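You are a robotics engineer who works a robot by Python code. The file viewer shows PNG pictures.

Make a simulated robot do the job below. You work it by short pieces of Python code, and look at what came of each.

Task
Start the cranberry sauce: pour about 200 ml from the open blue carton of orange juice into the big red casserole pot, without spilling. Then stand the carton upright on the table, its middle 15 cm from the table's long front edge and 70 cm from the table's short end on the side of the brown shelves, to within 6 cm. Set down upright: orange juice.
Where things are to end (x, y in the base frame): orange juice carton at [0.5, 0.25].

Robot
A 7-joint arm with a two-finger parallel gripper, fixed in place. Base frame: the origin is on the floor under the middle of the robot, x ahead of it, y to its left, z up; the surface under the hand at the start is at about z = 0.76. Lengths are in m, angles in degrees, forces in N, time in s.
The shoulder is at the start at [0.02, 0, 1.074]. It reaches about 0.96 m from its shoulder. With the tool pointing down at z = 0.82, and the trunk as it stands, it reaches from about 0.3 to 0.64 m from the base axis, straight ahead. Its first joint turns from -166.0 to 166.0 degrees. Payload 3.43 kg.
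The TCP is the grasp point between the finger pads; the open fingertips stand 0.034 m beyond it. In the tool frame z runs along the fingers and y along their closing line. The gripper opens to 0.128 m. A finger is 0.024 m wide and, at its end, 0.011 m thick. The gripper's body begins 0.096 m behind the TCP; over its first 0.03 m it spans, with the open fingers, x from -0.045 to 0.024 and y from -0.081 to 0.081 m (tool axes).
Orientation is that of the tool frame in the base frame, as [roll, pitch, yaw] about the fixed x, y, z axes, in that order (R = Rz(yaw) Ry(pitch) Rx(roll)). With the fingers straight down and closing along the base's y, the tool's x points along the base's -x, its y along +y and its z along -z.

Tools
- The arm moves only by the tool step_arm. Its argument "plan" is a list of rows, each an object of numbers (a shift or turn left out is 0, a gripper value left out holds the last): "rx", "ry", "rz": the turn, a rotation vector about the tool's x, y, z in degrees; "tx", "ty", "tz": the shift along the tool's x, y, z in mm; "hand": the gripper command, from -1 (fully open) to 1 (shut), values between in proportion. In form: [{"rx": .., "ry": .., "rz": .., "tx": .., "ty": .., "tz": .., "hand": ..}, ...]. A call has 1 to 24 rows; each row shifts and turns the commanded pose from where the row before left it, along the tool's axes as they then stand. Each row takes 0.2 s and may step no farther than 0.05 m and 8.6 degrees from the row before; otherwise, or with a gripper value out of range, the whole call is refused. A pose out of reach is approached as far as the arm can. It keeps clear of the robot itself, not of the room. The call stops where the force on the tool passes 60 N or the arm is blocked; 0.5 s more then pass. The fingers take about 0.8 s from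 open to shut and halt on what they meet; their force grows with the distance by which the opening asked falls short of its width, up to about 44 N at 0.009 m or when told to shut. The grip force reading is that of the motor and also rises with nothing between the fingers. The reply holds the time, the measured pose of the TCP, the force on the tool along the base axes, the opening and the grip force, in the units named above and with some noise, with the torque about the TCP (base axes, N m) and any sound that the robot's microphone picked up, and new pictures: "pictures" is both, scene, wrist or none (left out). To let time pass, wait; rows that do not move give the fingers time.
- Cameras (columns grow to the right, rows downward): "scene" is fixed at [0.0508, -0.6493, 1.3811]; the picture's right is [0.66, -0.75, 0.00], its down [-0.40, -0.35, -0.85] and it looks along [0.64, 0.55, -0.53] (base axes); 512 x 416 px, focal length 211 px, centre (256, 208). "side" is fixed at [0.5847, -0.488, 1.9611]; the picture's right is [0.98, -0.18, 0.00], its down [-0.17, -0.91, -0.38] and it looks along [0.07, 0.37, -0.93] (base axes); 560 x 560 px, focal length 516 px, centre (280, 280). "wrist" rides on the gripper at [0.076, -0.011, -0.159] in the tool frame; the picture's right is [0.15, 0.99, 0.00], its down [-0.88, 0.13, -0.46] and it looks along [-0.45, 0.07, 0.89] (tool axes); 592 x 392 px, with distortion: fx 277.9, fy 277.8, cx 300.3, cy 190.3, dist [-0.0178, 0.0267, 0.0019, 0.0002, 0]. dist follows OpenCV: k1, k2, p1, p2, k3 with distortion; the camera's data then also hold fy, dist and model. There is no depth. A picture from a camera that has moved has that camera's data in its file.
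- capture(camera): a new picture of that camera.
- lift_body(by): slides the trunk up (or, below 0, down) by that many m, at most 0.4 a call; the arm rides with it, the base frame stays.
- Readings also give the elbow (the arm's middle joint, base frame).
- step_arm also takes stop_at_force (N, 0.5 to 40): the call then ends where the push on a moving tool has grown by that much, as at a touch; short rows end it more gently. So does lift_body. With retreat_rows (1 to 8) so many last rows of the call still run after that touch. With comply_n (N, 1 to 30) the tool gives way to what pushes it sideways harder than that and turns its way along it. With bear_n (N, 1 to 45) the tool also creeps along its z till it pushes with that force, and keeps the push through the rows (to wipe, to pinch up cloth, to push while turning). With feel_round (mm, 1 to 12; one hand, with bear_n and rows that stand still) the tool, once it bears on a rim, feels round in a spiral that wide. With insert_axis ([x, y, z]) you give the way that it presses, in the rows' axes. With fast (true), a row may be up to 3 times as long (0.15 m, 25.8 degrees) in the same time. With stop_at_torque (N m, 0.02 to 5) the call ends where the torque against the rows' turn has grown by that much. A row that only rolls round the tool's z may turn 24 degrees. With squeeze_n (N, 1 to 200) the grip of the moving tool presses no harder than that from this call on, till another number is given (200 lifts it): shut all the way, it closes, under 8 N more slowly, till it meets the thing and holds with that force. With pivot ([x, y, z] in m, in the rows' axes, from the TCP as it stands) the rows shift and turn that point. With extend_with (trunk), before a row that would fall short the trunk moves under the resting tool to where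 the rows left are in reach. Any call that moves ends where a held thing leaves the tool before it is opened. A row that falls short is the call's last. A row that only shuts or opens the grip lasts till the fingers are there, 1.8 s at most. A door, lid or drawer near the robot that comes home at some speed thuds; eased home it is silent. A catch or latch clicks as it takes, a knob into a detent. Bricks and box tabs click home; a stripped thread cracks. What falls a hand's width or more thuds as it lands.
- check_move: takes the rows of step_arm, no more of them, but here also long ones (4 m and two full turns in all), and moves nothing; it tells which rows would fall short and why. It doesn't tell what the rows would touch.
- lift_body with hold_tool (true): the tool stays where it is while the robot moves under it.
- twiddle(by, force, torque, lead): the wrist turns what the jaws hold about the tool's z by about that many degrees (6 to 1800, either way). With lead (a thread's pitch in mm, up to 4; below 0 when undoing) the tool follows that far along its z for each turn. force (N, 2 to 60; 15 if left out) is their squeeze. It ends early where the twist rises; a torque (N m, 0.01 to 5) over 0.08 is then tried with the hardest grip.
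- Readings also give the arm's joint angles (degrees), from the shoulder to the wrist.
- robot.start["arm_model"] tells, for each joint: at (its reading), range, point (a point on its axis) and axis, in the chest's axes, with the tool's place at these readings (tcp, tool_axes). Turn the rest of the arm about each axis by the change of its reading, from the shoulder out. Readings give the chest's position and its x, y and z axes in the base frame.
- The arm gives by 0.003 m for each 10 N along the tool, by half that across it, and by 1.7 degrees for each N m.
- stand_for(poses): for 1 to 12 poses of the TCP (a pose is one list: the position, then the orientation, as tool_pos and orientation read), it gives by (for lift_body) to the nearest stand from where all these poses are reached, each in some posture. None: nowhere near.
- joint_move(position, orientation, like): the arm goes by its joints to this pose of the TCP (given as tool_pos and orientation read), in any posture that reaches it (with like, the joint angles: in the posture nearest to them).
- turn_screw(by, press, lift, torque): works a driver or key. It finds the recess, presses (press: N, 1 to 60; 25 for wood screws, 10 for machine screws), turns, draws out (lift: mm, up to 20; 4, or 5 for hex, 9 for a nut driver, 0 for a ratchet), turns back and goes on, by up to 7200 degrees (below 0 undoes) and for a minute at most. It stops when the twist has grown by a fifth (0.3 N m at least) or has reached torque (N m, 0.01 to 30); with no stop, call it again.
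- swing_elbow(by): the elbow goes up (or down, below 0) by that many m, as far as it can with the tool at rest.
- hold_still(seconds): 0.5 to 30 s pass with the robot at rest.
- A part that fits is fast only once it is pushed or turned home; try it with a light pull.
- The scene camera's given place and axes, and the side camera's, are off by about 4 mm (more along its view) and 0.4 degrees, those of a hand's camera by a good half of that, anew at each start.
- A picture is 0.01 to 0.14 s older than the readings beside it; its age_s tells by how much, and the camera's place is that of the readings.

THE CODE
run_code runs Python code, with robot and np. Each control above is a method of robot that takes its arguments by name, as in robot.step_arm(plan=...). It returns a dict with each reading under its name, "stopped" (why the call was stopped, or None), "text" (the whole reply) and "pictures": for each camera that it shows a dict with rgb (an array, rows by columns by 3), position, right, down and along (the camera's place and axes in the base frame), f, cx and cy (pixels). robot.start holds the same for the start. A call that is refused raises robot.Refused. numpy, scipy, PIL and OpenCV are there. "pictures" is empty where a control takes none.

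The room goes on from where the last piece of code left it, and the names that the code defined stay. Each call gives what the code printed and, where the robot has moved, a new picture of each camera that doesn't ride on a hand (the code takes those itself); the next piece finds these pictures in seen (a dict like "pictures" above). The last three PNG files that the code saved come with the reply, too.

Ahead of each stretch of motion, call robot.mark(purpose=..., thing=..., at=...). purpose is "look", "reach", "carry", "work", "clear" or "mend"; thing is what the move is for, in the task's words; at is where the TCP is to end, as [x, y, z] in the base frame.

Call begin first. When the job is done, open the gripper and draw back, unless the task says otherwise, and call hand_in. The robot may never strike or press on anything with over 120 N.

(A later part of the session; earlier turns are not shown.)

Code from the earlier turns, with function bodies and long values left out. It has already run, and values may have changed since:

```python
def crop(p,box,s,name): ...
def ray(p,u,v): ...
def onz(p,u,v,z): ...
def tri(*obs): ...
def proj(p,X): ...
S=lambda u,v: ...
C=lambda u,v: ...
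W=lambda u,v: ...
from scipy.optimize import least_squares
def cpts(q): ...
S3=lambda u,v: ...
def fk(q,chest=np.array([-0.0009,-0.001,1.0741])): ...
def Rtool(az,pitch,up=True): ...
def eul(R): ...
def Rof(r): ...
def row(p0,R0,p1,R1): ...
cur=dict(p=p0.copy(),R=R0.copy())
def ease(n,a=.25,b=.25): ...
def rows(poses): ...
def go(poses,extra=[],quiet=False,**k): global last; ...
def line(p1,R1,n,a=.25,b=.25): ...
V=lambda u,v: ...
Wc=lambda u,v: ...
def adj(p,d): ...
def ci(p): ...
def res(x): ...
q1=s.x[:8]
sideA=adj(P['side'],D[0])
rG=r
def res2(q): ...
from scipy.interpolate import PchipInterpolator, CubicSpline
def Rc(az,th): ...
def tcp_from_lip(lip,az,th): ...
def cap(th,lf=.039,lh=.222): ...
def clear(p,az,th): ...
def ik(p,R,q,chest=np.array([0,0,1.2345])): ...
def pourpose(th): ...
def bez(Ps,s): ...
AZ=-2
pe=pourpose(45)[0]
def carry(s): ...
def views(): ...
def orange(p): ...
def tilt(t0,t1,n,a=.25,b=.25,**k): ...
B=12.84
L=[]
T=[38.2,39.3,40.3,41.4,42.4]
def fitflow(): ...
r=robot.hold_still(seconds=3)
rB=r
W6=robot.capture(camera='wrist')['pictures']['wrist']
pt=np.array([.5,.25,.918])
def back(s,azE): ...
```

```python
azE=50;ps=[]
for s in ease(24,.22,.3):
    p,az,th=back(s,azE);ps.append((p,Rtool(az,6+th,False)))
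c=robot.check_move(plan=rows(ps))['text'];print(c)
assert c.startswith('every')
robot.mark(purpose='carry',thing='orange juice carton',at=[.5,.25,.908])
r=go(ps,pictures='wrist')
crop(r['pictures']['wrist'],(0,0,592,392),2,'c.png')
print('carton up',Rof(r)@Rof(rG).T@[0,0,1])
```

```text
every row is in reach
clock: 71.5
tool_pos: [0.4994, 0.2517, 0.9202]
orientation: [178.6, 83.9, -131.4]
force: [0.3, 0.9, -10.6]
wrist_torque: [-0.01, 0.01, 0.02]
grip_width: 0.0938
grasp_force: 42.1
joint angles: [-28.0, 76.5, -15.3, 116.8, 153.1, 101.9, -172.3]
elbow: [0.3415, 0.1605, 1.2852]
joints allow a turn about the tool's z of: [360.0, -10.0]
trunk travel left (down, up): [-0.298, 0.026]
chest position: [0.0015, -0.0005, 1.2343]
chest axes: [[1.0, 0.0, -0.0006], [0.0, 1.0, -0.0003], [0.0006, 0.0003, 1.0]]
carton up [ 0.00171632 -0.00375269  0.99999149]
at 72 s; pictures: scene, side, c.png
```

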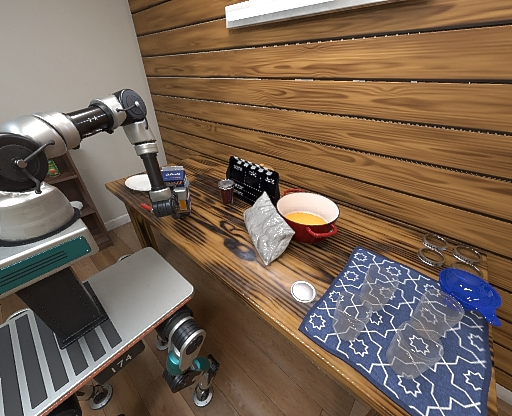

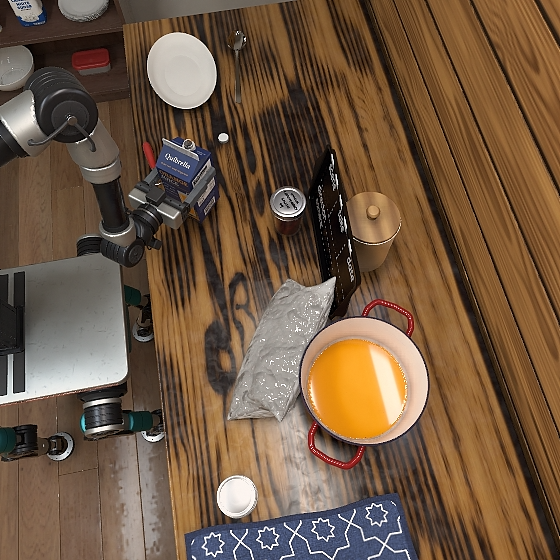

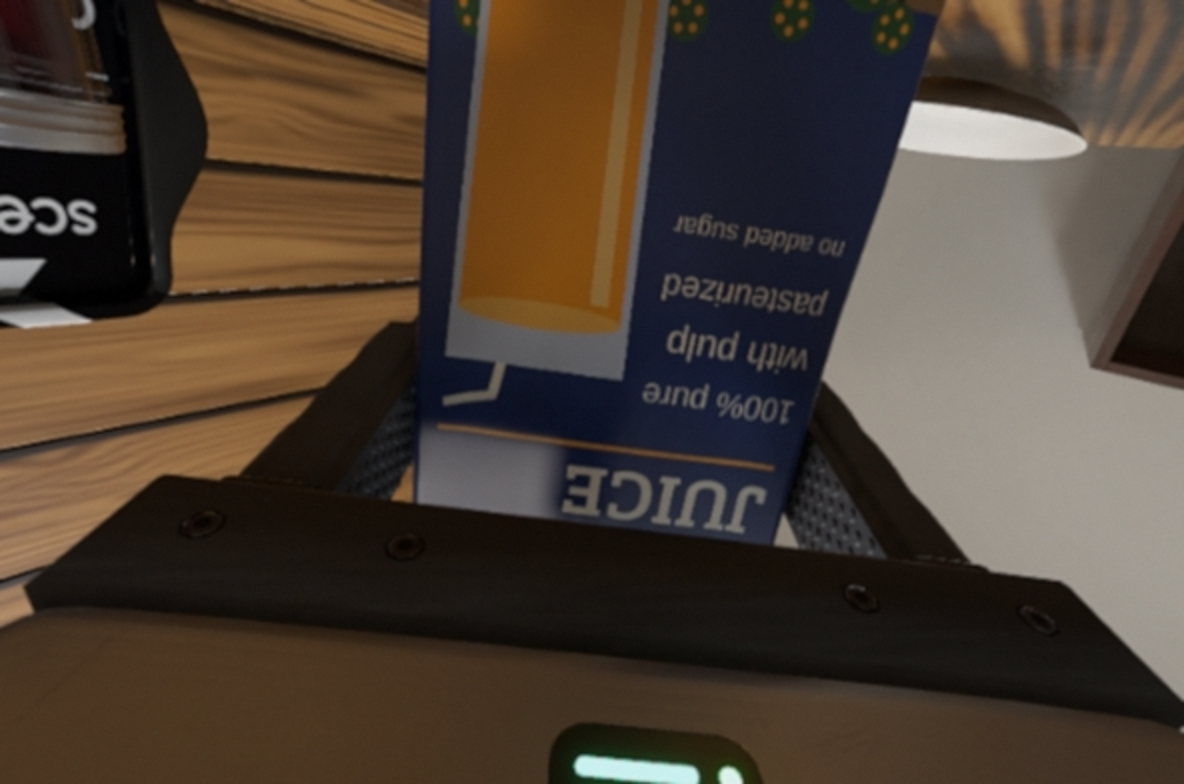

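```python
R=cur['R'].copy();pp=cur['p'].copy()
r=go([(pp-[0,0,d],R) for d in (.004,.008,.0105,.0125,.0145,.016)],stop_at_force=8)
```

```text
clock: 73.4
tool_pos: [0.5012, 0.2515, 0.9091]
orientation: [179.9, 83.9, -130.1]
force: [0.8, 0.1, -8.5]
wrist_torque: [0.01, -0.12, 0.01]
grip_width: 0.0938
grasp_force: 41.6
joint angles: [-27.6, 78.3, -15.0, 115.2, 153.3, 102.1, -172.7]
elbow: [0.3436, 0.1586, 1.2733]
joints allow a turn about the tool's z of: [360.0, -10.0]
trunk travel left (down, up): [-0.298, 0.026]
chest position: [0.0013, -0.0006, 1.2342]
chest axes: [[1.0, 0.0, -0.0004], [0.0, 1.0, -0.0002], [0.0004, 0.0002, 1.0]]
stopped in row 6: the force on the tool changed by as much as was asked; the commanded pose now lies on the row's line, as far along as the tool got
at 73 s; pictures: scene, side
```

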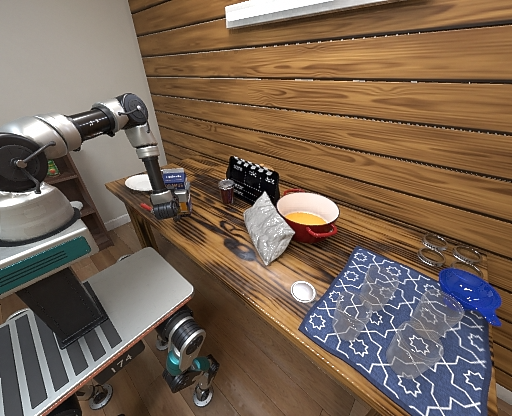

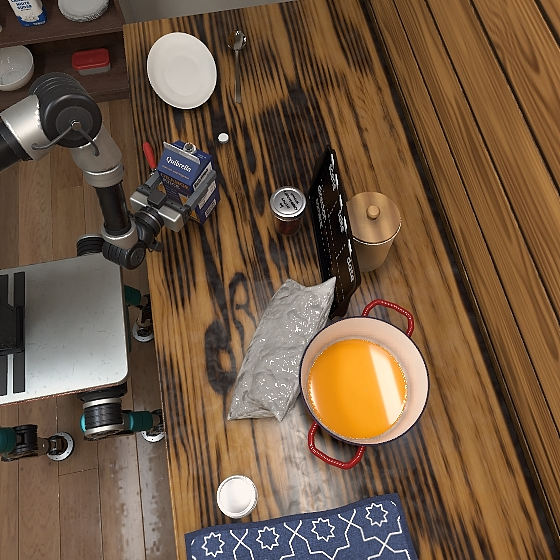

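```python
R=cur['R'].copy();pend=cur['p']-R[:,2]*.15+[0,0,.03]
ps=line(pend,R,8,.35,.35)
c=robot.check_move(plan=rows(ps))['text'];print(c);assert c.startswith('every')
robot.mark(purpose='clear',thing='orange juice carton',at=[float(x) for x in pend])
r=go([],extra=[dict(hand=-1)])
assert r['grip_width']>.12
r=go(ps,pictures='wrist')
crop(r['pictures']['wrist'],(0,0,592,392),2,'c.png')
sd=robot.capture(camera='side')['pictures']['side']
crop(sd,(120,110,260,250),7,'a.png');crop(sd,(150,230,460,500),3.5,'b.png')
c=cpts(np.r_[.5,.25,np.radians(50),q1[3:]])
print({k:((proj(sideA,v)[0]-[120,110])*7).round() for k,v in c.items()})
```

```text
would fall short: row 5, 6, 7, 8 (row 5: joint 6, 7 at its end (1 is at the shoulder); short by 0.023 m and 0.0 degrees; another posture of the arm reaches the last pose; with extend_with the robot looks for a place from which the rows are in reach)
Traceback (most recent call last):
  File "code22", line 4, in <module>
    c=robot.check_move(plan=rows(ps))['text'];print(c);assert c.startswith('every')
                                                              ~~~~~~~~~~~~^^^^^^^^^
AssertionError
at 73 s; pictures: scene, side
```

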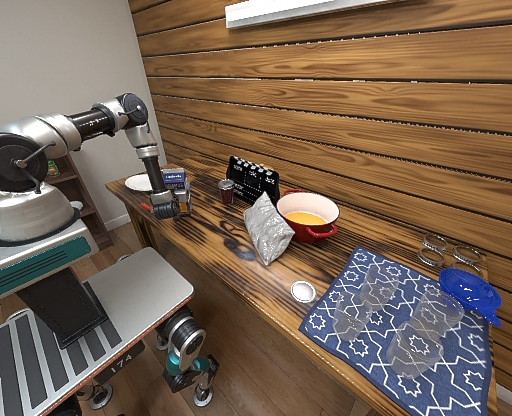

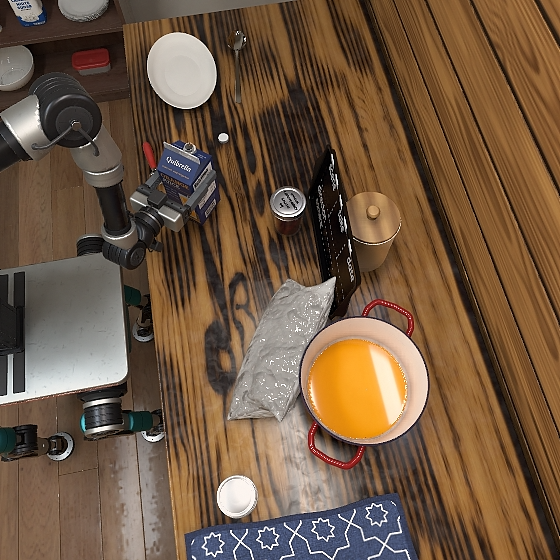

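```python
a3=np.array([np.cos(np.radians(50)),np.sin(np.radians(50)),0])
for b,u,pit in [(.14,.08,20),(.14,.10,28),(.13,.13,25),(.13,.15,15)]:
    pend=cur['p']-a3*b+[0,0,u];ps=line(pend,Rtool(50,pit,False),9,.35,.35)
    print(b,u,pit,robot.check_move(plan=rows(ps))['text'],ik(*ps[-1],np.array(last['joint angles'],float)).round())
```

```text
0.14 0.08 20 every row is in reach [   9.   53.   -0.  144.  125.   79. -195.]
0.14 0.1 28 every row is in reach [   6.   42.   -0.  147.  127.   67. -188.]
0.13 0.13 25 would fall short: row 9 (row 9: joint 4 at its end (1 is at the shoulder); short by 0.007 m and 1.0 degrees; the last pose is in reach with the trunk moved by -0.2 m; with extend_with the robot looks for a place from which the rows are in reach) [   5.   38.    0.  148.  127.   68. -185.]
0.13 0.15 15 would fall short: row 9 (row 9: joint 4, 7 at its end (1 is at the shoulder); short by 0.006 m and 0.0 degrees; the last pose is in reach with the trunk moved by -0.25 m; with extend_with the robot looks for a place from which the rows are in reach) [   8.   43.    0.  148.  124.   81. -189.]
at 73 s; pictures: scene, side
```

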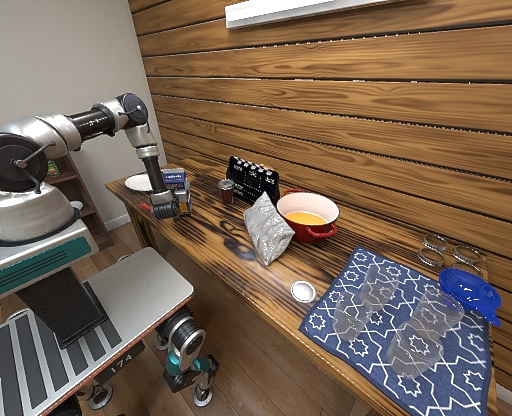

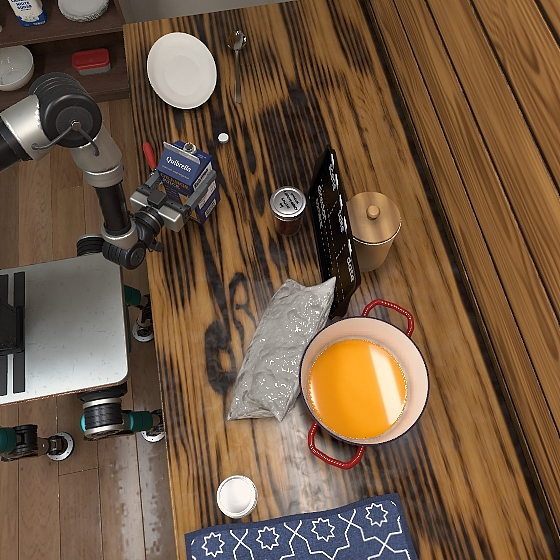

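```python
pend=cur['p']-a3*.14+[0,0,.08];ps=line(pend,Rtool(50,24,False),9,.35,.35)
c=robot.check_move(plan=rows(ps))['text'];print(c);assert c.startswith('every')
robot.mark(purpose='clear',thing='orange juice carton',at=[float(x) for x in pend])
r=go([],extra=[dict(hand=-1)])
assert r['grip_width']>.12
r=go(ps,pictures='wrist')
crop(r['pictures']['wrist'],(0,0,592,392),2,'c.png')
sd=robot.capture(camera='side')['pictures']['side']
crop(sd,(120,110,260,250),7,'a.png');crop(sd,(150,230,460,500),3.5,'b.png')
c=cpts(np.r_[.5,.25,np.radians(50),q1[3:]])
print({k:((proj(sideA,v)[0]-[120,110])*7).round() for k,v in c.items()})
```

```text
every row is in reach
clock: 74.0
tool_pos: [0.5012, 0.2514, 0.9093]
orientation: [-179.6, 84.1, -129.8]
force: [-0.2, 0.3, 0.2]
mean force: [-0.04, -0.02, -2.57]
wrist_torque: [0.01, -0.05, 0.01]
grip_width: 0.1279
grasp_force: 0.0
joint angles: [-27.6, 78.4, -14.9, 115.1, 153.3, 102.1, -172.7]
elbow: [0.3427, 0.1606, 1.274]
joints allow a turn about the tool's z of: [360.0, -10.0]
trunk travel left (down, up): [-0.298, 0.026]
chest position: [0.0006, 0.0006, 1.2325]
chest axes: [[1.0, 0.0, 0.0001], [0.0, 1.0, 0.0], [-0.0001, 0.0, 1.0]]
clock: 76.3
tool_pos: [0.4093, 0.1432, 0.9867]
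orientation: [179.7, 66.3, -130.5]
force: [-0.1, 0.0, 0.0]
wrist_torque: [0.02, -0.01, 0.02]
grip_width: 0.1279
grasp_force: 0.2
joint angles: [-30.2, 60.4, -33.9, 144.6, 135.6, 100.1, -171.3]
elbow: [0.3103, 0.1479, 1.3876]
joints allow a turn about the tool's z of: [360.0, -20.0]
trunk travel left (down, up): [-0.298, 0.026]
chest position: [0.0006, 0.0006, 1.2328]
chest axes: [[1.0, 0.0, 0.0001], [0.0, 1.0, 0.0], [-0.0001, 0.0, 1.0]]
{'rL': array([306., 220.]), 'rR': array([553., 339.]), 'eLF': array([258., 410.]), 'eRF': array([499., 529.]), 'eRB': array([648., 324.]), 'eLB': array([411., 211.]), 'bLF': array([372., 708.]), 'bRF': array([582., 815.]), 'bRB': array([710., 630.]), 'bLB': array([503., 528.])}
at 76 s; pictures: scene, side, c.png, a.png, b.png
```

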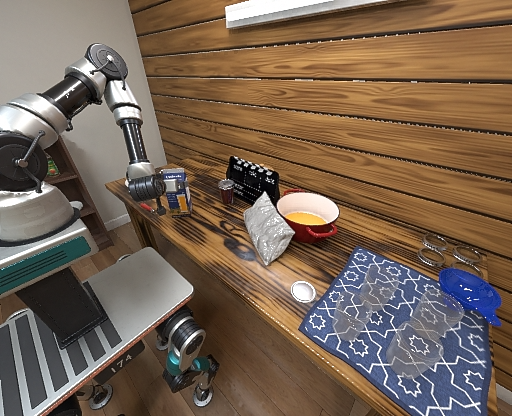

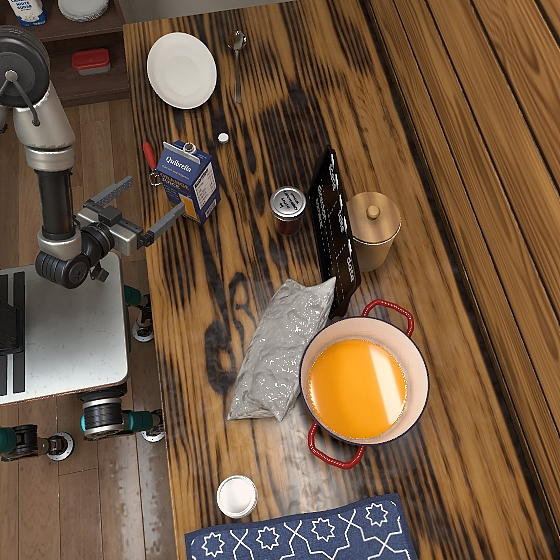

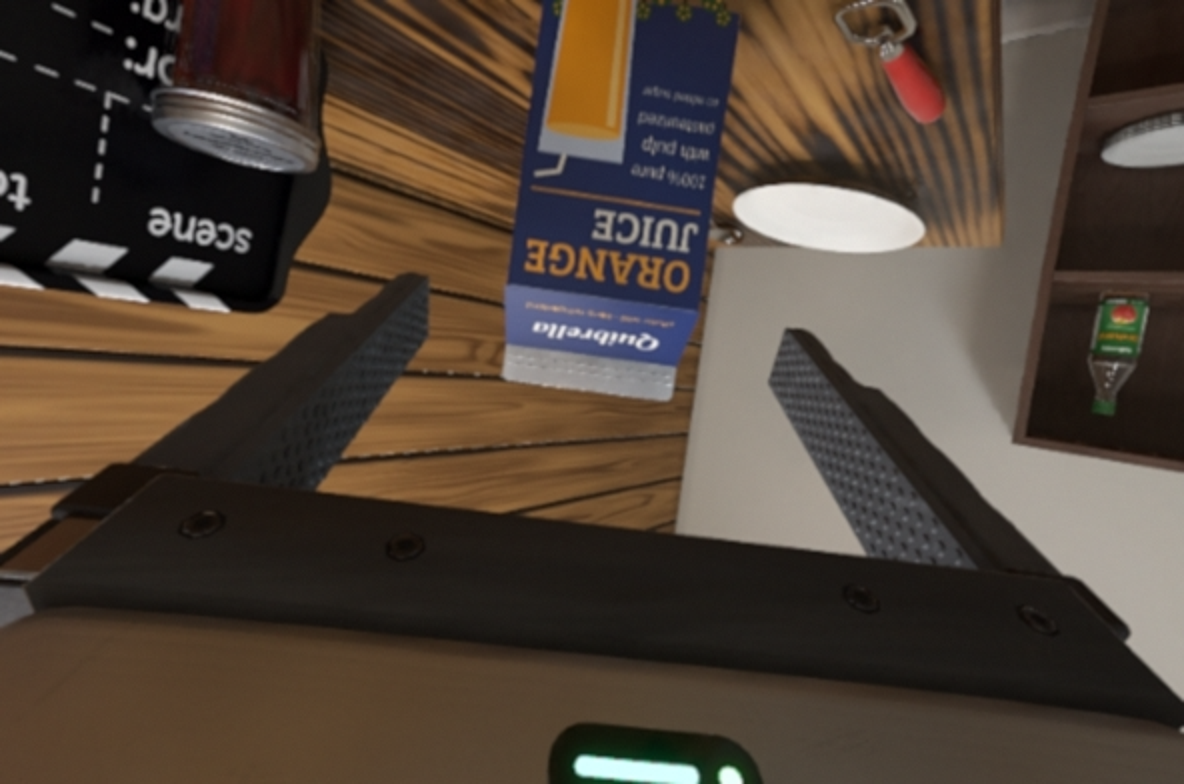

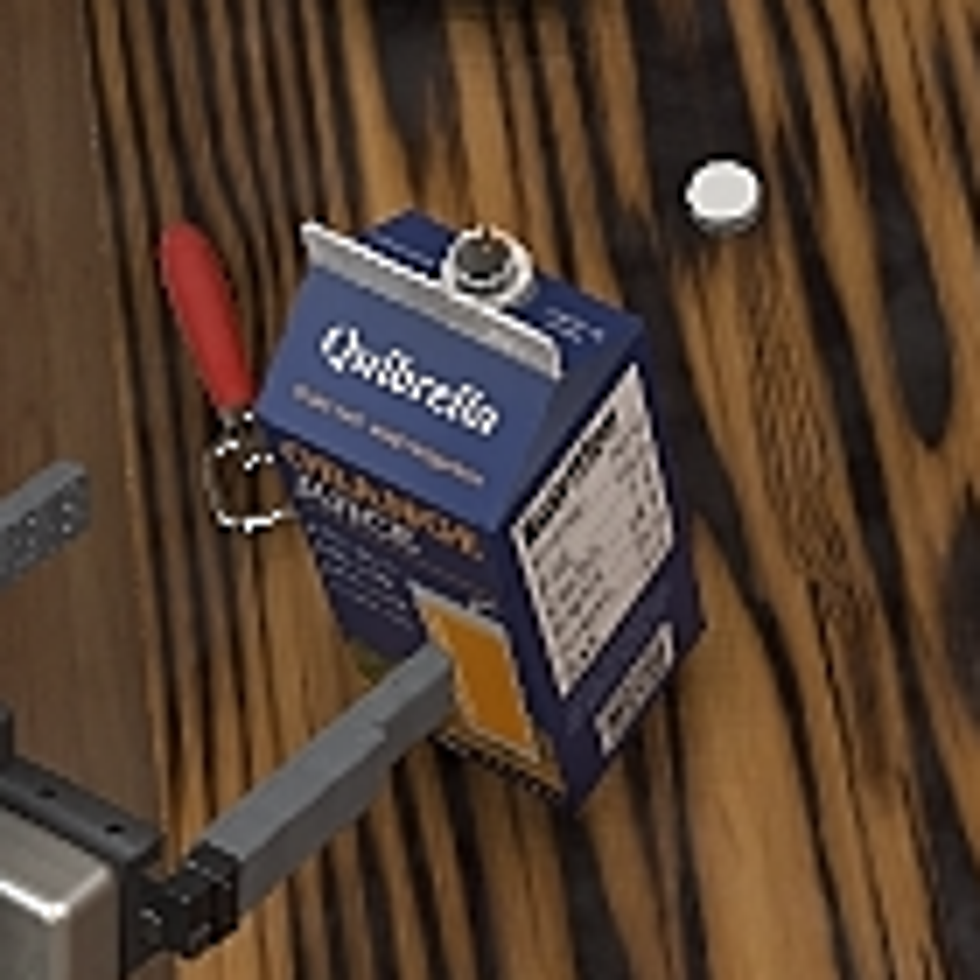

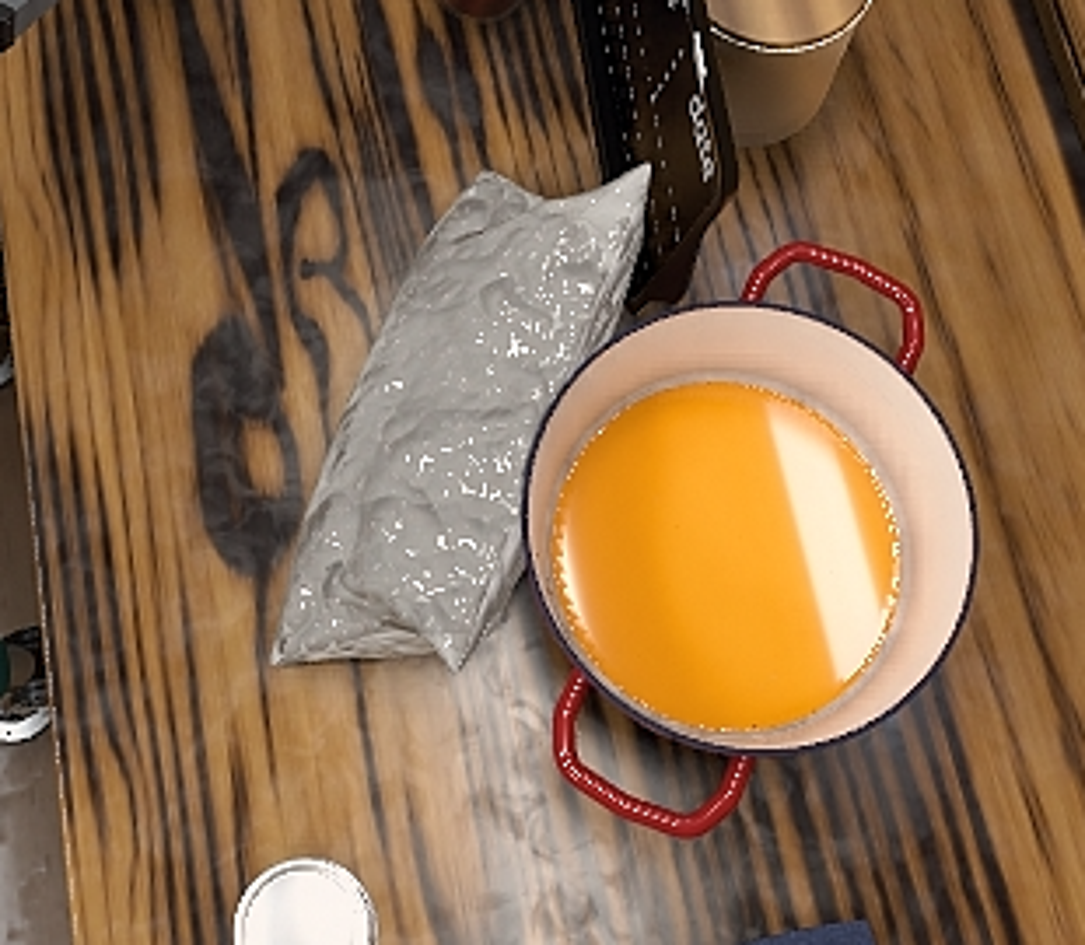

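Request:
hand_in()

```text
Handed in.
```

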